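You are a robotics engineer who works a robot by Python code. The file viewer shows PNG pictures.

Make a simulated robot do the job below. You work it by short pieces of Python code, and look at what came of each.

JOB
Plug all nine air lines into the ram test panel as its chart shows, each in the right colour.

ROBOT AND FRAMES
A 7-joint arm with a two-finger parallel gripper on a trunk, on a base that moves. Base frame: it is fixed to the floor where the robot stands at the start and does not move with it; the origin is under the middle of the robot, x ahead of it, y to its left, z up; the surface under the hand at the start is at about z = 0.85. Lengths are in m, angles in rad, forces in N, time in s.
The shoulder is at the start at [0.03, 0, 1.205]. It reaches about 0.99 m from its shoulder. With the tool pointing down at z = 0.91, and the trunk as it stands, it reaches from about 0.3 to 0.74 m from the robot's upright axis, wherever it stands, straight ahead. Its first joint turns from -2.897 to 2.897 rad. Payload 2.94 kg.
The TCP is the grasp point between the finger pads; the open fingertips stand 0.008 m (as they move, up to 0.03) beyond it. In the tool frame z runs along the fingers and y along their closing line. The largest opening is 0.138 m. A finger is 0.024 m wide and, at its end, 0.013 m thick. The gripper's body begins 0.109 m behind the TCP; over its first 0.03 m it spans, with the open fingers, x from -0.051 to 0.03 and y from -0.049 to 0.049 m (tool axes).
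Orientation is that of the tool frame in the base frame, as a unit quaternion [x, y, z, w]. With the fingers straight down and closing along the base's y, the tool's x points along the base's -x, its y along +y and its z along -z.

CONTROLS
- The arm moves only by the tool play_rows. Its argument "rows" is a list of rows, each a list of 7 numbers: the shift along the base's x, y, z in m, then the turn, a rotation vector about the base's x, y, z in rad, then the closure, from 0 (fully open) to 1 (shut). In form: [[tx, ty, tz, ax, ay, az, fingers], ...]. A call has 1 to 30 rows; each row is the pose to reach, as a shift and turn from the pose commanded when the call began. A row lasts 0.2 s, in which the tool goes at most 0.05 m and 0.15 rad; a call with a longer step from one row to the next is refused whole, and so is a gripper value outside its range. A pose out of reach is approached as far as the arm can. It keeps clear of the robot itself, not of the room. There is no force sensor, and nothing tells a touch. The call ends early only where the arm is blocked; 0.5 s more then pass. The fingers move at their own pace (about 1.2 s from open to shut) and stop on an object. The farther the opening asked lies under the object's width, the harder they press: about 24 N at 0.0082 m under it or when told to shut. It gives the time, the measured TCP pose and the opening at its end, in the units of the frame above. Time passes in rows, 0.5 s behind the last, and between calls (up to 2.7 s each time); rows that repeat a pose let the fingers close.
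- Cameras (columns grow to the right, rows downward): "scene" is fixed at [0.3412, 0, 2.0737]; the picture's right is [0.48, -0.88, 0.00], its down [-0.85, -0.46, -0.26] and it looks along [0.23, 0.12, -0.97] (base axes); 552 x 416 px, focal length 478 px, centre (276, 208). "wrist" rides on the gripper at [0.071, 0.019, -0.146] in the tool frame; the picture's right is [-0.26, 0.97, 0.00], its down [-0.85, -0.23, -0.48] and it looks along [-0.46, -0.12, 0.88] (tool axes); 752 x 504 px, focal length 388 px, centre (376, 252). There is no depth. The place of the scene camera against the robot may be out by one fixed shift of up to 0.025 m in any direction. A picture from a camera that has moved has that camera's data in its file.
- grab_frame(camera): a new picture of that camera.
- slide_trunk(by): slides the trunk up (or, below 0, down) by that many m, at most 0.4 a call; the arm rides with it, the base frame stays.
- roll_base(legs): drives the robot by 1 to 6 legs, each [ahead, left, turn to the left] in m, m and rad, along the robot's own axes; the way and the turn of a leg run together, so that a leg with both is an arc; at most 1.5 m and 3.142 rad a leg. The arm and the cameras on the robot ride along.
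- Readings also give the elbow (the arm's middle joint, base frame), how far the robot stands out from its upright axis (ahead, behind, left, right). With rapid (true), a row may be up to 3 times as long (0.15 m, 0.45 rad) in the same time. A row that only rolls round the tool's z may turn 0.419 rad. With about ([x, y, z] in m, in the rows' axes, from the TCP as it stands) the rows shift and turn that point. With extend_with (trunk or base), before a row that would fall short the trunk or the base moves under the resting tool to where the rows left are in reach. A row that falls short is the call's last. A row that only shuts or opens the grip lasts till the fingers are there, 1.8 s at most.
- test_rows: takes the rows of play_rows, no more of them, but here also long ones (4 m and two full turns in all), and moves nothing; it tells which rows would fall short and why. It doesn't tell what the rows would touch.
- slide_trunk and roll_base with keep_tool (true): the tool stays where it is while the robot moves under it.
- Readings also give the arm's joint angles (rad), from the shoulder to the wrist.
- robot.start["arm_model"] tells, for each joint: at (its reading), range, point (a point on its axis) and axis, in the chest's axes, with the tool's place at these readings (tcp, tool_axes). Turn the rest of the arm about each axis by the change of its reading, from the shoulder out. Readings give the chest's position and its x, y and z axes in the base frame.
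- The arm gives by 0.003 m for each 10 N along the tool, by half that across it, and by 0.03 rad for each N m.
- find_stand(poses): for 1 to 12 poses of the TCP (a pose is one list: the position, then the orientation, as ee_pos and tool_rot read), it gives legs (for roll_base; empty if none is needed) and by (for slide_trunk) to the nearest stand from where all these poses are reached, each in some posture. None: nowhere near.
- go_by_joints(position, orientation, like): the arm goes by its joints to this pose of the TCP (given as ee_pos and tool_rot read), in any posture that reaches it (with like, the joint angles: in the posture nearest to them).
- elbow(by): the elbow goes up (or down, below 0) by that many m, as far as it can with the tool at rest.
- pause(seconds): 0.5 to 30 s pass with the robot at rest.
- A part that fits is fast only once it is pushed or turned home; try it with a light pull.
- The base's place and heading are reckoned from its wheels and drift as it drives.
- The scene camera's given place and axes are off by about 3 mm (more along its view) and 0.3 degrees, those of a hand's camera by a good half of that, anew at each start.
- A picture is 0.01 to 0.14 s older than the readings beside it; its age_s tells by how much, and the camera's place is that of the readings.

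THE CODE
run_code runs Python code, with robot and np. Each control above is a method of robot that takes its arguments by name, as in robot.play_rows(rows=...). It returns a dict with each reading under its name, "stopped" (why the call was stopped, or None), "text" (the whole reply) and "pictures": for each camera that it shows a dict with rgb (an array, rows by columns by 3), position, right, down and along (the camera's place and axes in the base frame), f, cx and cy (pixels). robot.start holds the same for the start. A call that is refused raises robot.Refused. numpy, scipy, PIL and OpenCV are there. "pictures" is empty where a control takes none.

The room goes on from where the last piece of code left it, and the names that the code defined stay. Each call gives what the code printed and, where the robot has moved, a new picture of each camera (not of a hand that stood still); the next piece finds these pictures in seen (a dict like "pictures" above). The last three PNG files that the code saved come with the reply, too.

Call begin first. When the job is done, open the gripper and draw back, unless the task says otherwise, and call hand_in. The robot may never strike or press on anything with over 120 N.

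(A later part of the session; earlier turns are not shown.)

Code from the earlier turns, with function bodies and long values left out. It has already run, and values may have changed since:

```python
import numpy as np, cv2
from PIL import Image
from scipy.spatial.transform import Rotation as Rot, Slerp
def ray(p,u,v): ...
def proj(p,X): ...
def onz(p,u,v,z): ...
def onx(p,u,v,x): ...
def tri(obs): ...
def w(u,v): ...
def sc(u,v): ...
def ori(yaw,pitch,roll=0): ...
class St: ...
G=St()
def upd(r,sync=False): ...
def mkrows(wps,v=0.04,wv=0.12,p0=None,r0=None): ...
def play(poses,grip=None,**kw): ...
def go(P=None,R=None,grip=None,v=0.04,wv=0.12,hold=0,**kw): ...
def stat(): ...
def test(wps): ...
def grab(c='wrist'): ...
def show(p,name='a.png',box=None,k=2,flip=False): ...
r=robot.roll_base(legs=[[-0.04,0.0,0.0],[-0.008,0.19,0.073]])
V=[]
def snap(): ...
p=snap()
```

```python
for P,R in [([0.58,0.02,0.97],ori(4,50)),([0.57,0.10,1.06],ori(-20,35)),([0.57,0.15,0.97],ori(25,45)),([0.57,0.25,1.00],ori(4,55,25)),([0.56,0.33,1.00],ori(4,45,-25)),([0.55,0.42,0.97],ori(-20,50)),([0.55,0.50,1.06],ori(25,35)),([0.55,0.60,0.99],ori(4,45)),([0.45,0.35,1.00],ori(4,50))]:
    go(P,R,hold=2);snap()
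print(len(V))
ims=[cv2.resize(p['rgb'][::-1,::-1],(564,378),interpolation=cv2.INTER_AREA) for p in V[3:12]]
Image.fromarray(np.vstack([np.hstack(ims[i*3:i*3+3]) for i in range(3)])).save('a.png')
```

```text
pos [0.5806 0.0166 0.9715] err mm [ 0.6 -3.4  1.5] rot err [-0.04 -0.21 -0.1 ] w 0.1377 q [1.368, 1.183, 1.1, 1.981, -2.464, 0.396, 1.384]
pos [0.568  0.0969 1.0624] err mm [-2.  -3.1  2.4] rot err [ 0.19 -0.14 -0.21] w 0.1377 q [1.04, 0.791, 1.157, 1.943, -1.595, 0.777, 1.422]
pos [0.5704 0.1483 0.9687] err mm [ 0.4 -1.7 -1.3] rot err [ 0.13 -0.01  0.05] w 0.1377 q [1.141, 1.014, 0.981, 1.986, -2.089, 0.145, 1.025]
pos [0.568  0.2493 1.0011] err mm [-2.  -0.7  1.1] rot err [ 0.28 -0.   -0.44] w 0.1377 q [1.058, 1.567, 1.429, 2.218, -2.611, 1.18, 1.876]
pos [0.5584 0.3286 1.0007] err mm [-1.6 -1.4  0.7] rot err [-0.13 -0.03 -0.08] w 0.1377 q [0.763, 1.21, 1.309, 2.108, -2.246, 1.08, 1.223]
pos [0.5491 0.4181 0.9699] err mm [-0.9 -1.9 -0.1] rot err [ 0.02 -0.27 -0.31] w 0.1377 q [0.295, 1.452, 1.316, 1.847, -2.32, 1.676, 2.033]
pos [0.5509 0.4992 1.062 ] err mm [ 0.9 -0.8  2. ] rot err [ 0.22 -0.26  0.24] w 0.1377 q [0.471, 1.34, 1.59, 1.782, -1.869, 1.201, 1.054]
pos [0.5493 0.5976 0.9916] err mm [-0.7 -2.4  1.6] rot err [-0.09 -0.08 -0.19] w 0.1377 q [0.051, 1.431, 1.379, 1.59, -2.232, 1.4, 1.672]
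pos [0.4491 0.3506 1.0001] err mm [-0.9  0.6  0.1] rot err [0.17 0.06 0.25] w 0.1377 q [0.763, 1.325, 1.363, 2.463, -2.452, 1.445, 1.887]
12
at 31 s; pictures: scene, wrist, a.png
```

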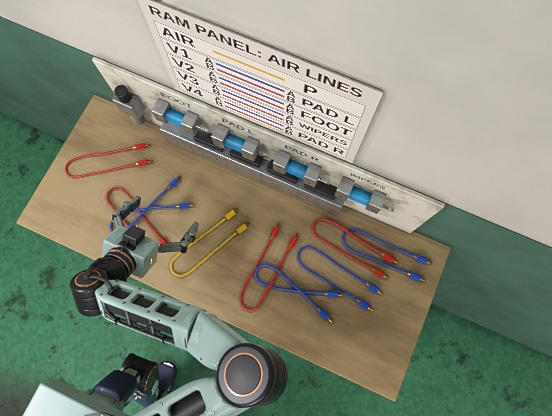

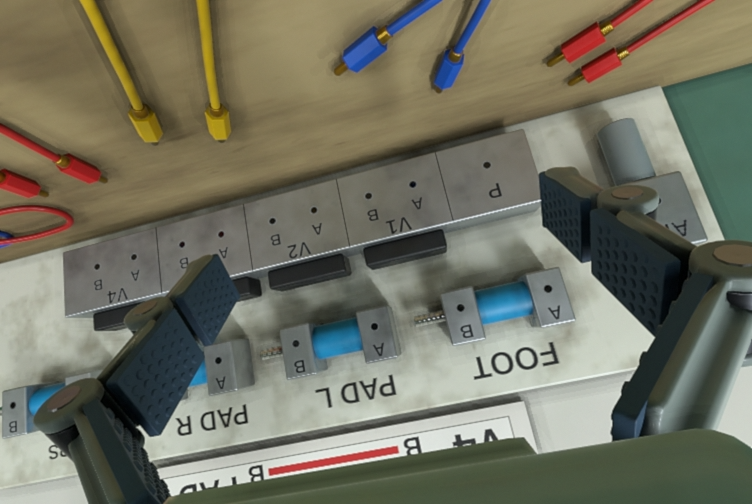

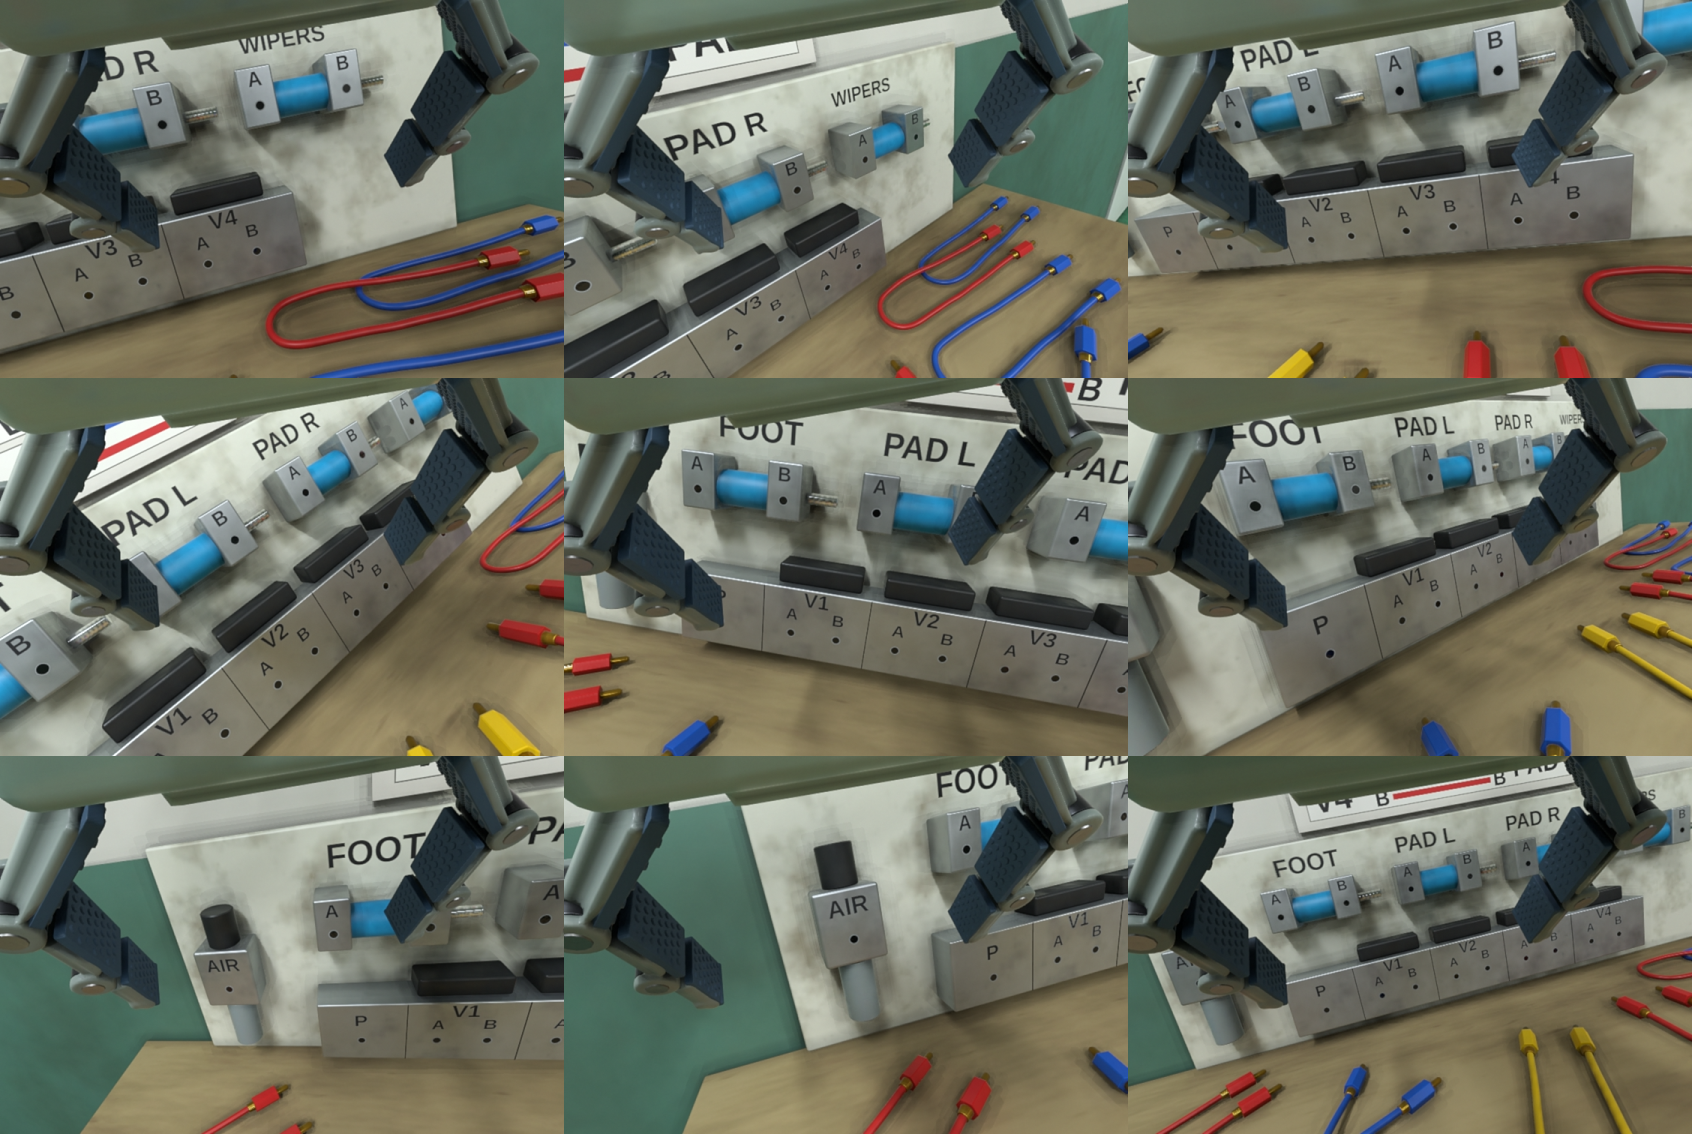

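```python
def f2(u,v): return (751.5-(u+0.5)/2+0.0,503.5-(v+0.5)/2+0.0)   # flipped x2 picture -> array index coords
def f2(u,v): return (751-((u+0.5)/2-0.5),503-((v+0.5)/2-0.5))
man={0:{'AIR':(565,574),'FA':(812,380),'FB':(998,340),'P':(896,647),'V1A':(1046,607),'V1B':(1134,583),'V2A':(1243,554),'V2B':(1326,532),'V3A':(1427,505),'LB':(1343,265)},
1:{'FB':(364,478),'LA':(588,428),'LB':(789,384),'RA':(985,341),'WA':(1334,264),'WB':(1491,229),'P':(326,800),'V1A':(507,752),'V1B':(614,723),'V2A':(744,688),'V2B':(843,661),'V3A':(965,629),'V3B':(1057,604),'V4A':(1170,573),'V4B':(1256,550)},
2:{'LB':(89,543),'RB':(554,439),'WA':(767,391),'WB':(960,348),'V2A':(130,860),'V2B':(250,827),'V3A':(398,787),'V3B':(509,757),'V4A':(646,720),'V4B':(749,692)}}
names=['AIR','P','V1A','V1B','V2A','V2B','V3A','V3B','V4A','V4B','FA','FB','LA','LB','RA','RB','WA','WB']
H={}
for n in names:
    ob=[(V[i],*f2(*man[i][n])) for i in man if n in man[i]]
    if len(ob)>1: H[n],e=tri(ob);print(n,H[n],e)
pts=np.array(list(H.values()));co=np.polyfit(pts[:,1],pts[:,0],1);print(co,np.degrees(np.arctan(-co[0])))
for n in names:
    if n not in H:
        i=[i for i in man if n in man[i]][0];o,d=ray(V[i],*f2(*man[i][n]))
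        t=(co[0]*o[1]+co[1]-o[0])/(d[0]-co[0]*d[1]);H[n]=o+t*d;print(n,H[n])
def findhole(p,uv,rad,search=8):
    g=p['rgb'].astype(float).mean(2)
    u,v=int(round(uv[0])),int(round(uv[1]));m=int(search+rad*2+3)
    if u-m<0 or v-m<0 or u+m>=752 or v+m>=504: return None
    c=g[v-m:v+m+1,u-m:u+m+1]
    yy,xx=np.mgrid[-m:m+1,-m:m+1]
    b1=cv2.GaussianBlur(c,(0,0),rad*0.45);b2=cv2.GaussianBlur(c,(0,0),rad*1.6)
    sc_=(b2-b1)/b2*(xx**2+yy**2<=search**2)
    j,i=np.unravel_index(sc_.argmax(),sc_.shape)
    if sc_.max()<0.3: return None
    x,y=xx[j,i],yy[j,i]
    for it in range(3):
        rr=np.hypot(xx-x,yy-y)
        ring=c[(rr>rad*1.4)&(rr<rad*1.9)];bg=np.median(ring);dk=np.percentile(c[rr<rad*0.6+0.5],50)
        if ring.std()>0.25*bg or dk>0.5*bg or bg<60: return None
        wt=np.clip((bg*0.85-c)/(bg*0.85-dk*1.3),0,1)*(rr<rad*1.45)
        x,y=(wt*xx).sum()/wt.sum(),(wt*yy).sum()/wt.sum()
    return np.array([u+x,v+y]),np.sqrt(wt.sum()/np.pi)
obs=[]
for i,p in enumerate(V):
    l=[]
    for n in names:
        z=(H[n]-p['position'])@p['along']
        if z<0.05: continue
        uv=proj(p,H[n]);h=findhole(p,uv,0.0033*p['f']/z)
        if h is not None: obs.append((i,n,h[0]));l.append(f"{n}:{np.round(h[0]-uv,1)} r{h[1]*z/p['f']*1000:.1f}")
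    print(i,' '.join(l))
```

```text
P [0.641  0.4572 0.9052] [array([0.1, 0.4]), array([-0. , -0.5])]
V1A [0.6454 0.3858 0.9054] [array([0.1, 0.3]), array([-0. , -0.4])]
V1B [0.6488 0.3419 0.9055] [array([0.1, 0.2]), array([-0. , -0.3])]
V2A [0.6505 0.2869 0.9065] [array([-0.4,  0.1]), array([ 0.5, -0.8]), array([-0.5,  0.9])]
V2B [0.6533 0.2432 0.9069] [array([-0.4,  0.3]), array([ 0.4, -0.9]), array([-0.4,  0.7])]
V3A [0.6573 0.1876 0.9067] [array([-0.4,  0.2]), array([ 0.5, -0.6]), array([-0.3,  0.5])]
V3B [0.6592 0.144  0.9077] [array([-0.1, -0.4]), array([0.1, 0.5])]
V4A [0.6634 0.0885 0.9077] [array([-0.2, -0.5]), array([0.1, 0.6])]
V4B [0.6663 0.045  0.9079] [array([-0.2, -0.4]), array([0.1, 0.6])]
FB [0.6439 0.4007 1.0289] [array([-0. , -0.1]), array([0.1, 0.1])]
LB [0.6523 0.2471 1.0292] [array([-0.5, -0.2]), array([ 0.5, -0.5]), array([-0.3,  0.9])]
WA [0.6683 0.0158 1.0296] [array([-0. , -0.1]), array([0. , 0.2])]
WB [ 0.6737 -0.0596  1.0297] [array([-0. , -0.2]), array([0. , 0.3])]
[-0.0625  0.669 ] 3.578015016896476
AIR [0.6325 0.5849 0.9749]
FA [0.6392 0.4768 1.029 ]
LA [0.6489 0.3219 1.0292]
RA [0.6585 0.1683 1.0294]
RB [0.6632 0.0939 1.0291]
0 AIR:[0.4 0.2] r2.9 P:[-0.1 -0.5] r2.7 V1A:[ 0.3 -0.4] r2.6 V1B:[-0.1 -0.5] r2.6 V2A:[ 0.6 -0.4] r2.6 V2B:[ 0.8 -0.5] r2.5 V3A:[ 0.8 -0.5] r2.5 FA:[ 0.2 -0.2] r2.9 FB:[0. 0.] r2.8 LB:[ 0.7 -0.1] r2.7
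1 P:[0.1 0.1] r2.9 V1A:[0.4 0.3] r2.8 V1B:[0.4 0.2] r2.7 V2A:[-0.5  0.8] r2.7 V2B:[-0.5  0.7] r2.6 V3A:[-0.3  0.7] r2.6 V3B:[0.3 0.4] r2.5 V4A:[0.4 0.2] r2.4 V4B:[0.5 0.2] r2.5 FB:[ 0.6 -0.2] r3.1 LA:[ 0.5 -0.3] r2.9 LB:[-0.3  0.4] r2.9 RA:[ 0.2 -0. ] r2.9 WA:[-0.2  0.4] r2.7
2 V2A:[ 0.8 -1. ] r2.9 V2B:[ 0.3 -0.8] r2.8 V3A:[ 0.5 -0.6] r2.8 V3B:[-0.1 -0.5] r2.7 V4A:[ 0.2 -0.7] r2.6 V4B:[ 0.1 -0.6] r2.6 LB:[ 0.3 -0.7] r3.2 RB:[0.2 0. ] r3.0 WA:[-0.  -0.3] r2.9 WB:[ 0.4 -0.4] r2.9
3 V3A:[-1.7 -1.5] r3.1 V3B:[-2.8 -1.9] r3.0 V4A:[-2.2 -2.1] r2.9 V4B:[-2.1 -2.1] r2.9 RB:[-2.9 -1.7] r3.4 WA:[-2.9 -2.6] r3.3 WB:[-2.  -2.9] r3.4
4 V3A:[1.  1.1] r2.6 V3B:[1.3 1.3] r2.5 V4A:[1.3 1. ] r2.2 V4B:[1.4 1. ] r2.2 LB:[1.4 1.8] r3.5 RB:[1.2 1.8] r2.8 WA:[1.4 1.2] r2.6 WB:[1.6 0.7] r2.3
5 P:[2.3 1.2] r2.5 V1A:[1.9 1.5] r2.7 V2A:[-0.9  1.5] r2.7 V2B:[-1.3  1.4] r2.7 V3A:[-1.1  1.5] r2.8 V3B:[-1.6  1. ] r2.8 V4A:[-1.2  0.8] r2.8 V4B:[-1.2  0.6] r3.1 LA:[0.6 1.1] r2.9 LB:[-2.2  1.6] r3.2 RA:[-0.9  1.1] r3.2 RB:[-2.5  2.1] r3.5
6 V1B:[-0.1 -3. ] r3.2 V2A:[-1.7 -1.1] r3.0 V2B:[-1.8 -1.1] r2.8 V3A:[-1.8 -0.8] r2.6 V3B:[-1.5 -1.6] r2.6 FB:[ 1.8 -2.7] r3.6 LB:[-1.5 -0.9] r3.1 RA:[-1.4 -1.1] r2.9 RB:[-1.8 -0.2] r2.9 WA:[-1.8 -0.9] r2.7
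7 V1A:[ 3.3 -0.1] r2.8 V1B:[ 3.2 -0.4] r2.8 V2A:[ 1.8 -0.4] r2.8 V2B:[ 1.9 -0.7] r2.9 V3A:[ 2.1 -0.6] r3.0 V3B:[ 3.4 -0.8] r2.9 FA:[4.2 0.4] r3.1 FB:[3.4 0.3] r3.2 LA:[ 3.1 -0.5] r3.0 RA:[ 2.8 -1.2] r3.2
8 P:[ 0.8 -2.8] r3.0 V1A:[ 0.7 -2.4] r2.8 V1B:[-0.  -2.1] r2.5 V2A:[ 0.5 -2.3] r2.5 V2B:[ 0.5 -2.5] r2.3 FA:[ 2.7 -1.8] r3.5 FB:[ 1.5 -1.4] r3.1 LA:[ 0.8 -1.8] r2.7 LB:[ 1.2 -2.1] r2.8 RA:[ 0.6 -2. ] r2.6
9 AIR:[ 3.4 -2.3] r2.6 P:[ 2.9 -2.6] r2.5 V1A:[ 3.4 -2.1] r2.8 V1B:[ 3.3 -2.5] r2.7 FA:[ 4.  -2.8] r2.9 FB:[ 3.7 -2.5] r3.0
10 AIR:[-1.5 -1.2] r3.0 P:[-2.  -1.9] r2.8 V1A:[-1.3 -1.6] r2.7 V1B:[-1.9 -1.5] r2.7 FA:[-1.  -1.4] r3.0
11 P:[ 0.3 -0.6] r3.0 V1A:[ 0.4 -0.6] r2.8 V1B:[ 0.3 -0.6] r2.8 V2A:[-0.4 -0.7] r2.7 V2B:[-0.5 -0.8] r2.7 V3A:[-0.6 -0.7] r2.6 V3B:[-0.2 -1.2] r2.6 V4A:[-0.4 -1.3] r2.6 V4B:[-0.5 -1.2] r2.6 FA:[ 0.9 -0.9] r3.2 FB:[ 0.7 -0.6] r3.0 LA:[ 0.5 -0.9] r2.9 LB:[-0.1 -0.7] r3.0 RA:[-0.1 -0.7] r2.9
at 31 s; pictures: none, as the robot has not moved
```

```python
from scipy.optimize import least_squares
def camR(p):
    M=np.array([p['right'],p['down'],p['along']]).T; return Rot.from_matrix(M)
ts=np.array([p['tr'].inv().apply(p['position']-p['tp']) for p in V]);print(ts.mean(0),ts.std(0))
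rs=Rot.concatenate([p['tr'].inv()*camR(p) for p in V]);Rc0=rs.mean();tc0=ts.mean(0);print(Rc0.as_matrix(),np.degrees((rs*Rc0.inv()).as_rotvec()).std(0))
for p in V:
    p['tr']=camR(p)*Rc0.inv(); p['cx']=375.5;p['cy']=251.5
F=V[0]['f']
def prj(tp,tr,X,tc,Rc,f=F,k1=0):
    c=Rc.inv().apply(tr.inv().apply(X-tp)-tc)
    x=c[...,:2]/c[...,2:3]; x=x*(1+k1*(x**2).sum(-1,keepdims=True))
    return x*f+[375.5,251.5]
def BA(V,obs,sp=0.001,sr=0.0025,fitk=True):
    nv=len(V);idx={n:i for i,n in enumerate(names)}
    byv=[[o for o in obs if o[0]==i] for i in range(nv)]
    def res(x):
        tc=tc0+x[:3];Rc=Rc0*Rot.from_rotvec(x[3:6]);X=x[8:8+54].reshape(18,3);D=x[62:].reshape(nv,6)
        r=[x[:3]/0.002,x[3:6]/0.004,[x[6]/(0.01 if fitk else 1e-6),x[7]/(0.03 if fitk else 1e-6)],(D[:,:3]/sp).ravel(),(D[:,3:]/sr).ravel()]
        for i,p in enumerate(V):
            if not byv[i]: continue
            uv=prj(p['tp']+D[i,:3],Rot.from_rotvec(D[i,3:])*p['tr'],X[[idx[o[1]] for o in byv[i]]],tc,Rc,F*(1+x[6]),x[7])
            r.append((uv-np.array([o[2] for o in byv[i]])).ravel()/0.15)
        return np.concatenate(r)
    x0=np.concatenate([np.zeros(8),np.array([H[n] for n in names]).ravel(),np.zeros(6*nv)])
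    o=least_squares(res,x0,loss='soft_l1',f_scale=2,x_scale=0.001)
    cov=np.linalg.inv(o.jac.T@o.jac)
    return o,np.sqrt(np.diag(cov)),res(o.x)
o,sd,rr=BA(V,obs)
x=o.x;print('dt',x[:3]*1000,sd[:3]*1000,'dr',np.degrees(x[3:6]),np.degrees(sd[3:6]),'f,k',x[6:8],sd[6:8])
print('px rms',np.sqrt(np.mean(rr[8+6*len(V):]**2))*0.15)
X=x[8:62].reshape(18,3)
for n,q in zip(names,X): print(n,q)
D=x[62:].reshape(-1,6);print(np.c_[D[:,:3]*1000,np.degrees(D[:,3:])].round(2))
```

```text
[ 0.0707  0.0197 -0.1457] [0.0011 0.0009 0.0007]
[[-0.2622 -0.8484 -0.4599]
 [ 0.965  -0.2308 -0.1245]
 [-0.0005 -0.4765  0.8792]] [0.0891 0.0962 0.0427]
dt [ 1.2115 -0.4415  1.4554] [1.1821 0.9641 1.4778] dr [ 0.1949  0.1005 -0.0136] [0.1221 0.093  0.091 ] f,k [-0.0015 -0.0002] [0.0016 0.0008]
px rms 0.02708360989534229
AIR [0.6288 0.5854 0.9736]
P [0.6381 0.4586 0.9035]
V1A [0.6434 0.3878 0.9034]
V1B [0.6466 0.3439 0.9034]
V2A [0.6508 0.288  0.9033]
V2B [0.6541 0.2441 0.9033]
V3A [0.6581 0.1882 0.9033]
V3B [0.6614 0.1443 0.9033]
V4A [0.6655 0.0884 0.9032]
V4B [0.6687 0.0445 0.9032]
FA [0.6368 0.4785 1.0266]
FB [0.6423 0.4026 1.0266]
LA [0.6482 0.3238 1.0265]
LB [0.6538 0.248  1.0264]
RA [0.6596 0.1692 1.0263]
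RB [0.6652 0.0933 1.0263]
WA [0.671  0.0145 1.0263]
WB [ 0.6767 -0.0613  1.0262]
[[ 1.11  0.04 -1.66 -0.09  0.19 -0.03]
 [-0.57 -0.57  0.54  0.06  0.08  0.07]
 [-0.15 -2.05  0.34  0.09 -0.05 -0.03]
 [-0.57  0.23 -0.9  -0.01  0.03 -0.04]
 [-0.12  0.64 -1.09 -0.02  0.   -0.06]
 [ 0.37  0.52  1.1   0.   -0.13  0.04]
 [ 0.73  1.09  0.29 -0.01 -0.02 -0.  ]
 [ 0.38  0.36  0.56 -0.07 -0.04  0.02]
 [-0.13 -0.31  0.68 -0.06 -0.04 -0.01]
 [-0.8  -0.27 -0.53 -0.06  0.11 -0.03]
 [ 0.44  0.52  0.47  0.07 -0.04  0.03]
 [-0.61 -0.69 -0.17  0.07 -0.03  0.09]]
at 31 s; pictures: none, as the robot has not moved
```

```python
cmd=np.array([[0.50,0.52,1.03],[0.52,0.28,1.03],[0.54,0.04,1.03],[0.58,0.02,0.97],[0.57,0.10,1.06],[0.57,0.15,0.97],[0.57,0.25,1.00],[0.56,0.33,1.00],[0.55,0.42,0.97],[0.55,0.50,1.06],[0.55,0.60,0.99],[0.45,0.35,1.00]])
tc0=np.array([0.0708,0.0192,-0.146])
for p in V: p['ee']=p['tp'].copy();p['tp']=p['position']-p['tr'].apply(tc0)
o,sd,rr=BA(V,obs,sp=0.0006,sr=0.0015,fitk=False)
x=o.x;print('dt',x[:3]*1000,sd[:3]*1000,'dr',np.degrees(x[3:6]),np.degrees(sd[3:6]),'f,k',x[6:8],sd[6:8])
print('px rms',np.sqrt(np.mean(rr[8+6*len(V):]**2))*0.15)
X=x[8:62].reshape(18,3)
D=x[62:].reshape(-1,6);print(np.c_[D[:,:3]*1000,np.degrees(D[:,3:])].round(2))
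T=np.array([p['tp'] for p in V])+D[:,:3]
print(np.c_[(T-cmd)*1000,(T-np.array([p['ee'] for p in V]))*1000].round(1))
for n,q in zip(names,X): print(n,q)
```

```text
dt [ 0.9578 -0.4285  1.7692] [0.8254 0.6499 1.1056] dr [ 0.176   0.1198 -0.0958] [0.0843 0.0624 0.0602] f,k [-0.  0.] [0. 0.]
px rms 0.03633780269871424
[[ 0.18  0.25 -0.5  -0.1   0.15 -0.03]
 [-0.9   0.71 -0.04  0.05  0.09  0.07]
 [ 0.46 -1.18  0.06  0.09 -0.03 -0.04]
 [ 0.14  0.13  0.82  0.01 -0.02 -0.01]
 [-0.16 -0.17 -0.42 -0.02  0.   -0.06]
 [-0.46  0.38 -1.22 -0.02 -0.04  0.06]
 [ 0.32  0.58  0.03  0.   -0.01  0.  ]
 [ 0.02  0.11 -0.06 -0.07 -0.02  0.02]
 [-0.03 -0.26  0.49 -0.07 -0.06 -0.02]
 [ 0.76 -1.16  0.15 -0.08  0.03 -0.03]
 [-0.02  0.09  0.4   0.05 -0.02 -0.01]
 [-0.37  0.04  0.06  0.07 -0.03  0.09]]
[[ 1.5 -1.3  0.2  1.   0.3 -2. ]
 [ 0.5 -1.3 -0.7 -0.3 -0.1  0.5]
 [ 1.7 -3.3 -0.3  0.3 -1.2  0.7]
 [ 0.6 -2.4  0.8 -0.   1.  -0.7]
 [-1.4 -1.6  1.5  0.6  1.5 -0.9]
 [ 1.1 -0.7  0.1  0.7  1.   1.4]
 [-0.8  1.   1.6  1.2  1.7  0.5]
 [-1.1 -0.8  1.1  0.5  0.6  0.4]
 [-0.6 -1.8  0.4  0.3  0.1  0.5]
 [-0.4 -0.9  1.2 -1.3 -0.1 -0.8]
 [-0.  -1.7  1.6  0.7  0.7  0. ]
 [-1.3  0.3 -0.2 -0.4 -0.3 -0.3]]
AIR [0.6289 0.5851 0.9734]
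P [0.6386 0.4584 0.9034]
V1A [0.644  0.3876 0.9035]
V1B [0.6472 0.3438 0.9035]
V2A [0.6514 0.288  0.9035]
V2B [0.6547 0.2441 0.9036]
V3A [0.6588 0.1883 0.9036]
V3B [0.662  0.1445 0.9037]
V4A [0.6662 0.0887 0.9037]
V4B [0.6695 0.0448 0.9037]
FA [0.6372 0.4784 1.0264]
FB [0.6427 0.4026 1.0264]
LA [0.6488 0.3239 1.0265]
LB [0.6544 0.2481 1.0265]
RA [0.6602 0.1694 1.0265]
RB [0.6659 0.0938 1.0266]
WA [0.6718 0.015  1.0267]
WB [ 0.6775 -0.0607  1.0267]
at 31 s; pictures: none, as the robot has not moved
```

```python
tc=tc0+x[:3];Rc=Rc0*Rot.from_rotvec(x[3:6])
for n,q in zip(names,X): H[n]=q.copy()
co=np.polyfit(X[:,1],X[:,0],1);PSI=np.degrees(np.arctan(-co[0]));print(PSI,(np.polyval(co,X[:,1])-X[:,0])*1000)
NV=np.array([np.cos(np.radians(PSI)),np.sin(np.radians(PSI)),0]);LV=np.array([-NV[1],NV[0],0]);UP=np.array([0,0,1.])
def fix(p):
    # corrected camera model; tp,tr = tool pose
    tr=camR(p)*Rc0.inv();tp=p['position']-tr.apply(tc0)
    q=dict(p);q['cx']=375.5;q['cy']=251.5
    return setpose(q,tp,tr)
def setpose(q,tp,tr):
    q['tp']=tp;q['tr']=tr;q['position']=tp+tr.apply(tc);M=(tr*Rc).as_matrix()
    q['right'],q['down'],q['along']=M[:,0],M[:,1],M[:,2];return q
def snap():
    return fix(grab())
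TC=setpose({'f':F,'cx':375.5,'cy':251.5},np.zeros(3),Rot.identity())  # camera in the tool frame
go([0.45,0.25,1.02],ori(4,42))
GP={}
for g in (0.7,0.8,0.9,1.0):
    go(grip=g,hold=4);GP[g]=snap();GP[g]['w']=G.last['gripper_width']
show(GP[0.7],'a.png',box=(250,120,550,420),k=4);show(GP[0.9],'b.png',box=(250,120,550,420),k=4)
```

```text
4.282546490035795 [ 0.2158  0.0128 -0.0764 -0.0145 -0.0671 -0.0394  0.0343  0.0818  0.0574  0.0936 -0.1517  0.0478 -0.1346 -0.0235 -0.0051  0.0275  0.0188 -0.0773]
pos [0.4495 0.2494 1.0205] err mm [-0.5 -0.6  0.5] rot err [0.31 0.13 0.3 ] w 0.1377 q [1.152, 1.229, 1.497, 2.475, -2.189, 1.148, 1.581]
pos [0.4494 0.249  1.0204] err mm [-0.6 -1.   0.4] rot err [-0.15  0.01  0.24] w 0.0412 q [1.145, 1.227, 1.494, 2.477, -2.194, 1.159, 1.588]
pos [0.4494 0.249  1.0204] err mm [-0.6 -1.   0.4] rot err [-0.15  0.01  0.24] w 0.0271 q [1.145, 1.227, 1.494, 2.477, -2.194, 1.159, 1.588]
pos [0.4494 0.249  1.0204] err mm [-0.6 -1.   0.4] rot err [-0.15  0.01  0.24] w 0.0134 q [1.145, 1.227, 1.494, 2.477, -2.194, 1.159, 1.588]
pos [0.4494 0.249  1.0204] err mm [-0.6 -1.   0.4] rot err [-0.15  0.01  0.24] w 0.0 q [1.145, 1.227, 1.494, 2.477, -2.194, 1.159, 1.588]
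at 38 s; pictures: scene, wrist, a.png, b.png
```

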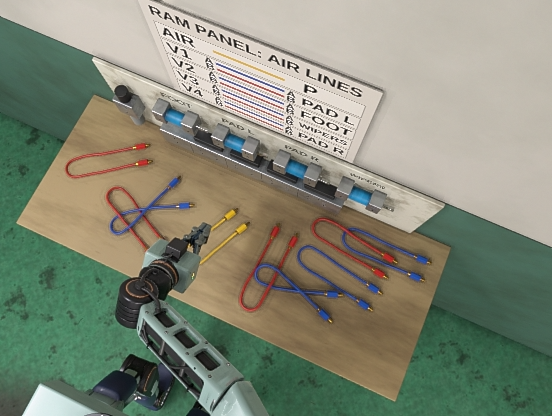

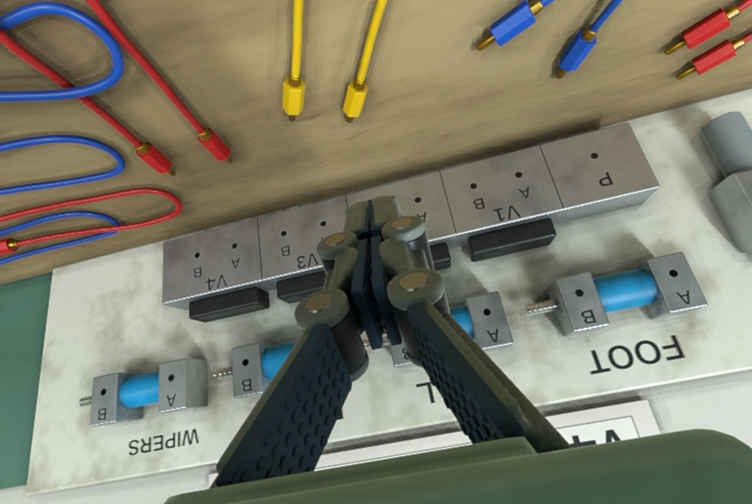

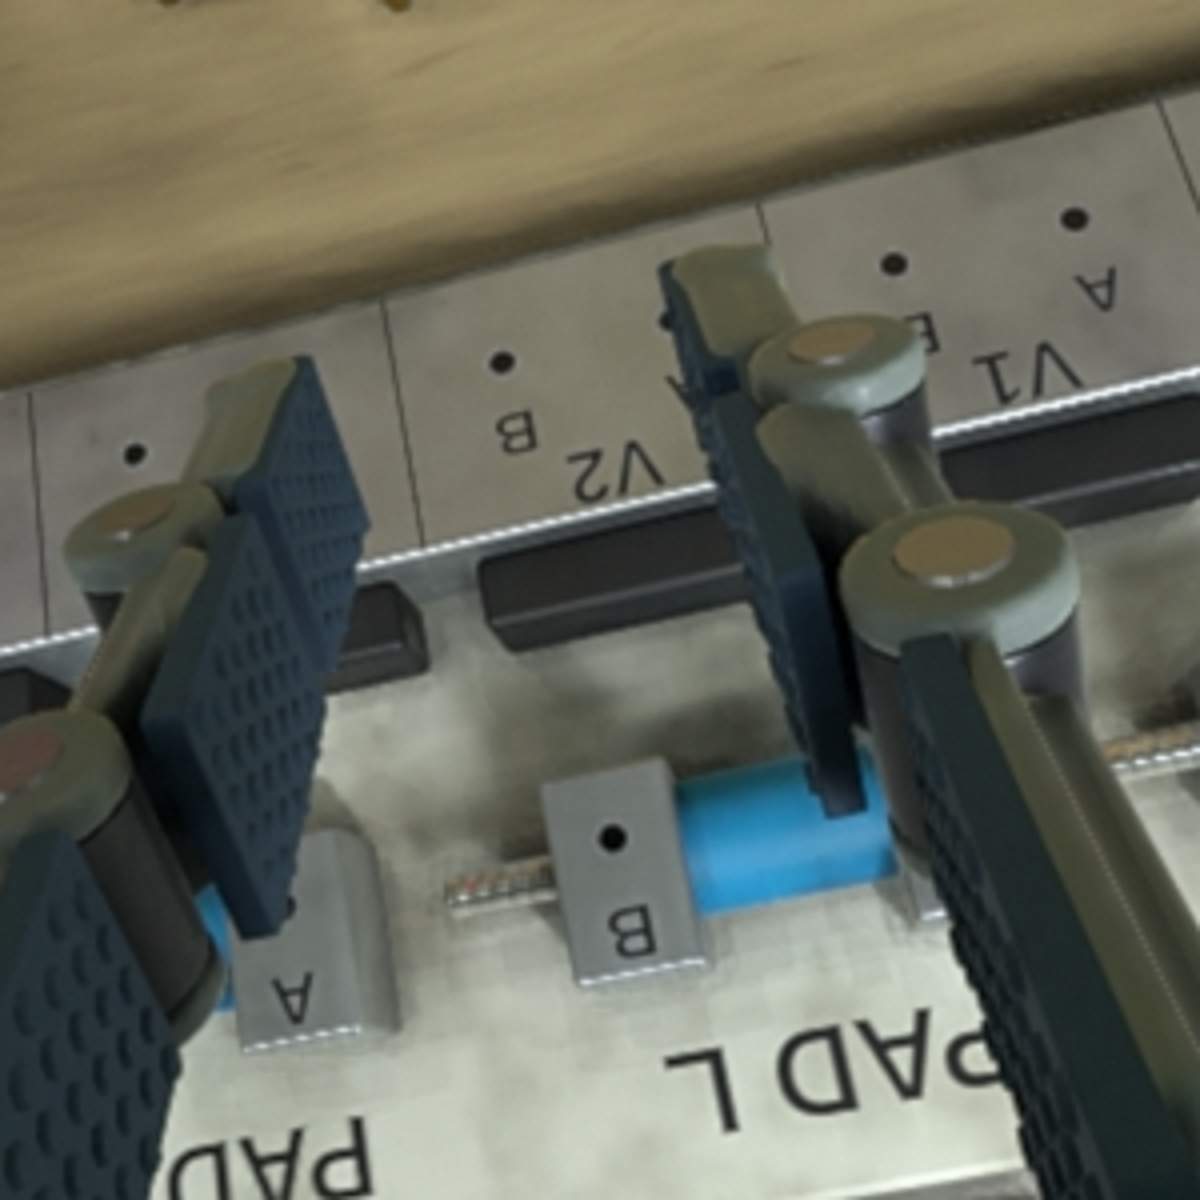

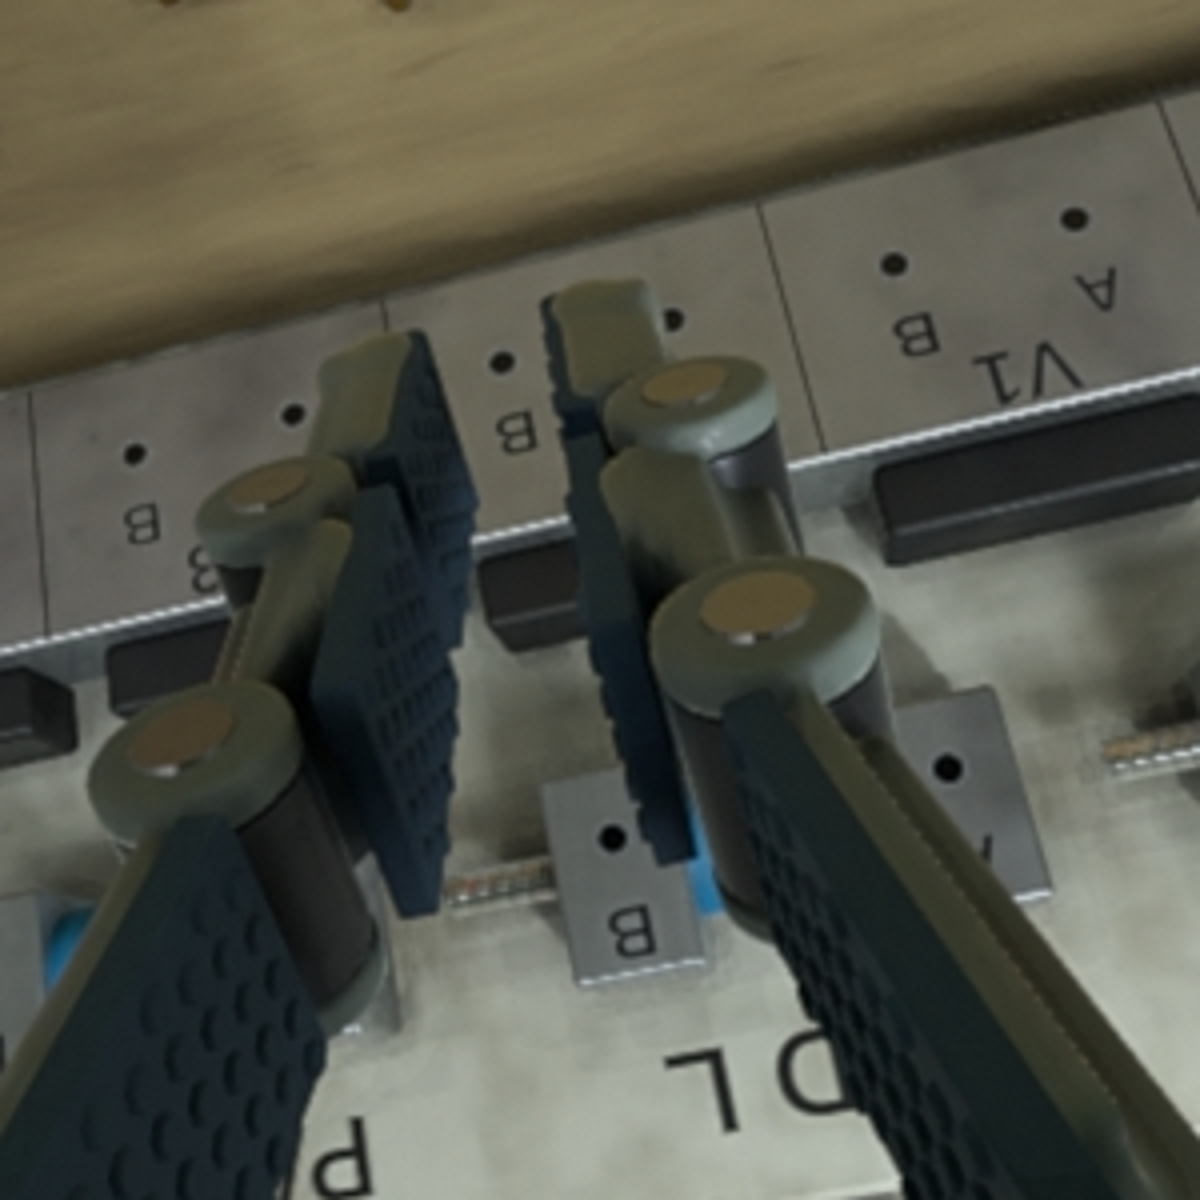

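```python
def ony(p,u,v,y):
    o,d=ray(p,u,v); return o+d*(y-o[1])/d[1]
def cr(u,v,box,k): return (box[0]+(u+0.5)/k-0.5,box[1]+(v+0.5)/k-0.5)
b=(250,120,550,420)
for uv in [(306,356),(369,525),(262,480),(332,665),(250,515),(275,930)]:
    print(uv,ony(TC,*cr(*uv,b,4),-0.0206),onx(TC,*cr(*uv,b,4),0.012),onx(TC,*cr(*uv,b,4),-0.012))
print('R',onx(TC,*cr(657,265,b,4),0.012))
print('w13',onx(TC,*cr(422,331,b,4),0.012),onx(TC,*cr(478,500,b,4),-0.012),onx(TC,*cr(541,300,b,4),0.012))
print('open',onx(TC,218,255,0.012),onx(TC,240,296,-0.012),onx(TC,540,173,0.012))
go([0.56,0.23,0.98],ori(4,0),grip=0.7,hold=2);A1=snap()
go([0.58,0.23,0.94],ori(4,30),hold=2);A2=snap()
go([0.54,0.26,0.95],ori(60,15),hold=2);A3=snap()
show(A1,'a.png');show(A2,'b.png');show(A3,'c.png')
```

```text
(306, 356) [ 0.0123 -0.0206  0.0234] [ 0.012  -0.0208  0.0243] [-0.012  -0.0367  0.092 ]
(369, 525) [-0.0116 -0.0206  0.025 ] [ 0.012  -0.0095 -0.0228] [-0.012  -0.0208  0.0259]
(262, 480) [ 0.0136 -0.0206 -0.0112] [ 0.012  -0.0217 -0.0075] [-0.012  -0.0379  0.0474]
(332, 665) [-0.0081 -0.0206 -0.0114] [ 0.012  -0.0107 -0.0448] [-0.012  -0.0225 -0.0049]
(250, 515) [ 0.0138 -0.0206 -0.0187] [ 0.012  -0.0218 -0.0148] [-0.012  -0.0381  0.0371]
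(275, 930) [-0.0062 -0.0206 -0.0519] [ 0.012  -0.0114 -0.0734] [-0.012  -0.0235 -0.045 ]
R [0.012  0.021  0.0247]
w13 [ 0.012  -0.0067  0.0228] [-0.012  -0.0067  0.0256] [0.012  0.0074 0.023 ]
open [ 0.012  -0.0668  0.0013] [-0.012  -0.0687  0.0048] [0.012  0.0691 0.003 ]
pos [0.5597 0.2289 0.9815] err mm [-0.3 -1.1  1.5] rot err [ 0.23  0.12 -0.1 ] w 0.0413 q [0.696, 1.314, 1.386, 1.388, -1.279, 1.442, 0.658]
pos [0.5792 0.2282 0.9414] err mm [-0.8 -1.8  1.4] rot err [-0.05 -0.27 -0.22] w 0.0413 q [0.911, 1.314, 1.293, 1.894, -1.92, 0.965, 1.169]
pos [0.539  0.2596 0.9517] err mm [-1.  -0.4  1.7] rot err [ 0.17 -0.17  0.16] w 0.0413 q [0.88, 1.363, 1.403, 1.662, -1.312, 1.129, -0.243]
at 44 s; pictures: scene, wrist, a.png, b.png, c.png
```

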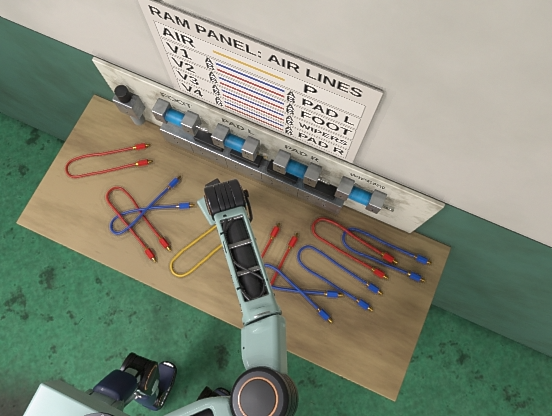

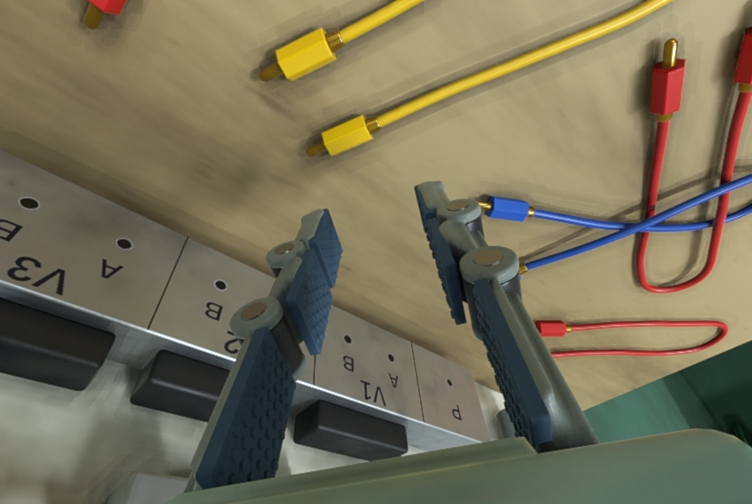

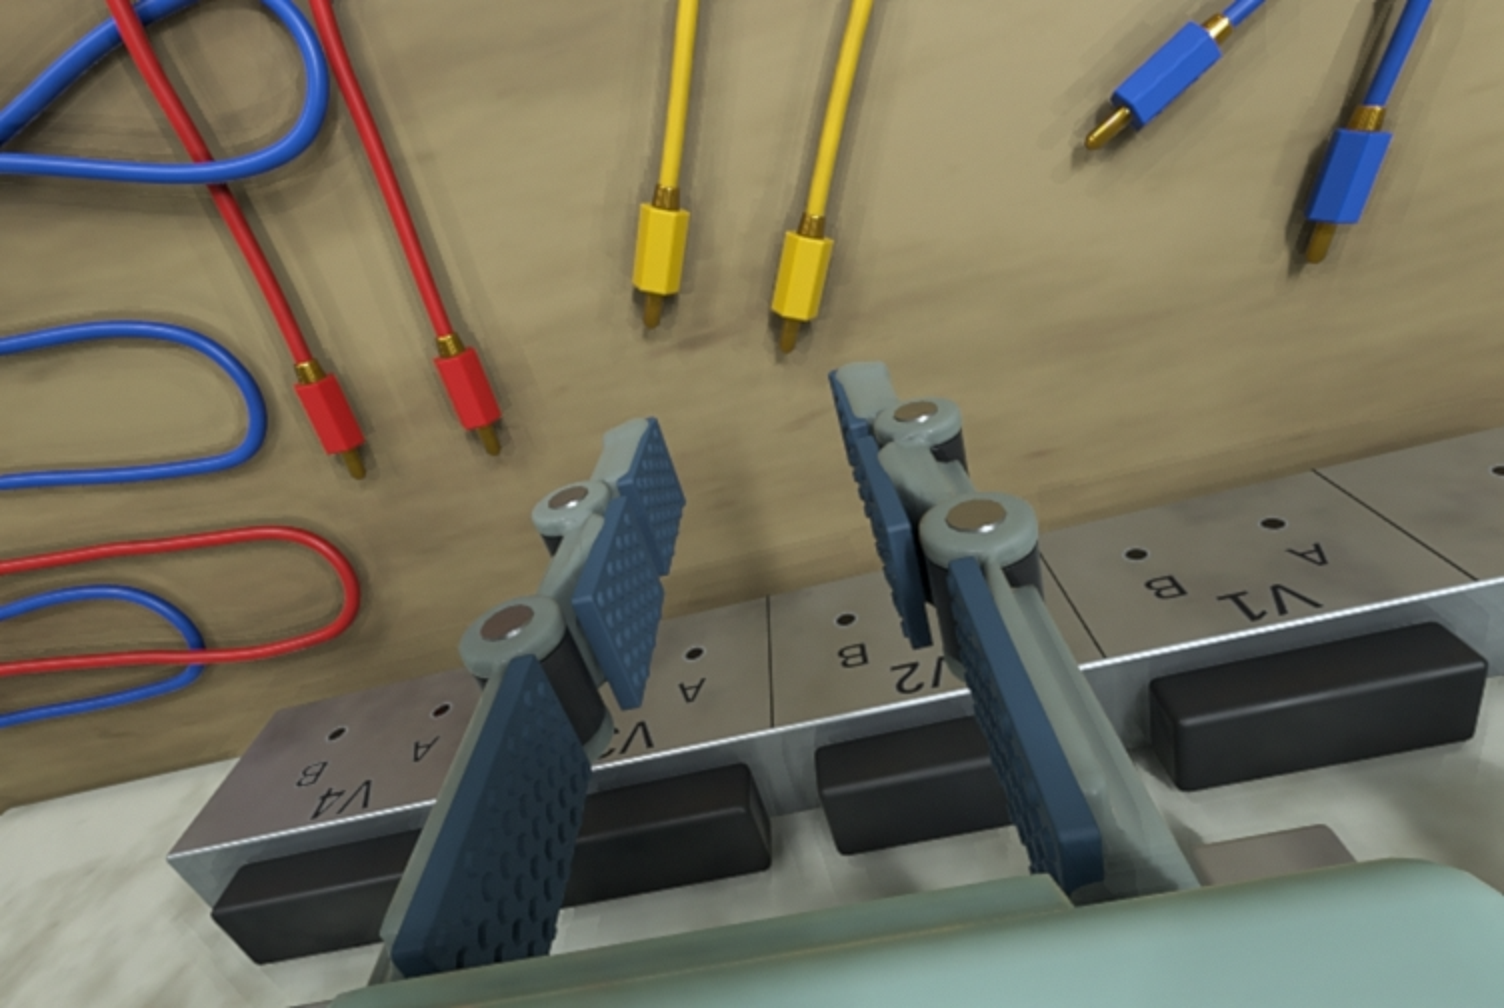

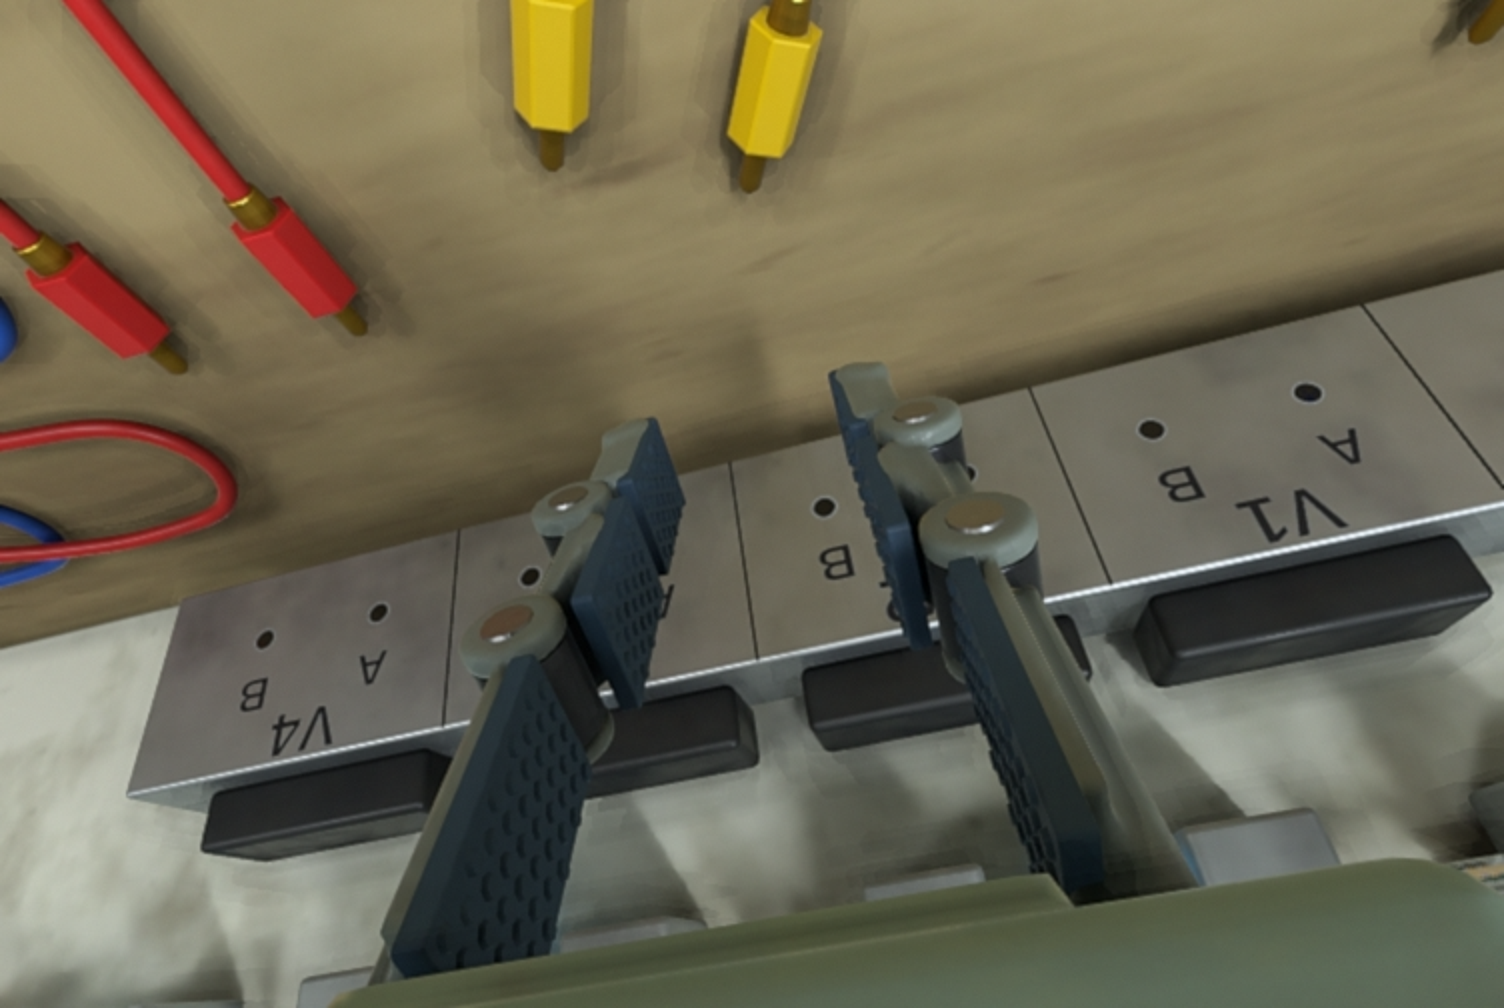

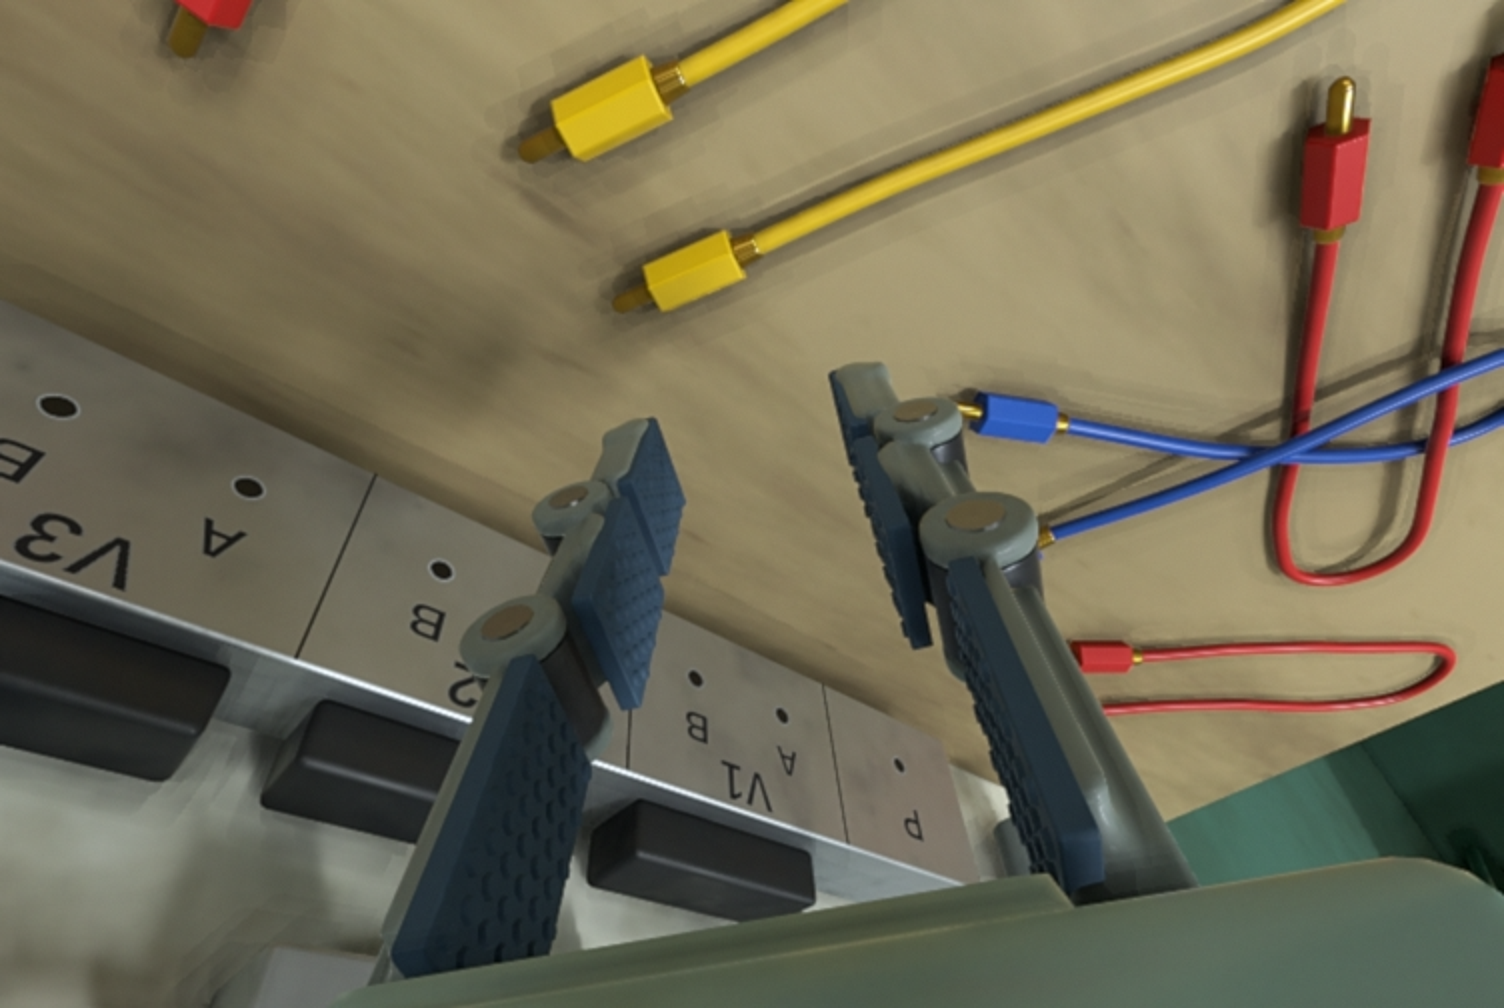

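```python
go([0.45,0.26,1.10],ori(4,15))
def mosaic(items,name,k=6,size=100):
    ims=[]
    for p,c in items:
        x0,y0=int(c[0]-size/2),int(c[1]-size/2)
        im=cv2.copyMakeBorder(p['rgb'],size,size,size,size,cv2.BORDER_CONSTANT)[y0+size:y0+2*size,x0+size:x0+2*size]
        ims.append(cv2.resize(im,None,fx=k,fy=k,interpolation=cv2.INTER_CUBIC));print('origin',x0,y0)
    Image.fromarray(np.hstack(ims)).save(name)
mosaic([(A1,(400,140)),(A2,(385,50)),(A3,(345,135))],'a.png',k=5)
def h2(u,v): return (u/2-0.25,v/2-0.25)
print(tri([(A1,*h2(788,343)),(A2,*h2(750,183)),(A3,*h2(623,301))]))
print(tri([(A1,*h2(652,320)),(A2,*h2(552,162)),(A3,*h2(531,150))]))
```

```text
pos [0.4512 0.2586 1.1012] err mm [ 1.2 -1.4  1.2] rot err [-0.13 -0.18 -0.32] w 0.0413 q [1.044, 0.913, 1.609, 2.011, -1.176, 1.182, 0.984]
origin 350 90
origin 335 0
origin 295 85
(array([0.5685, 0.241 , 0.8549]), [array([-0.4,  0.1]), array([ 0.1, -0.5]), array([-0. ,  0.5])])
(array([0.5504, 0.1958, 0.856 ]), [array([-0.5, -0.2]), array([ 0.8, -0.1]), array([-0.3,  0.1])])
at 46 s; pictures: scene, wrist, a.png
```

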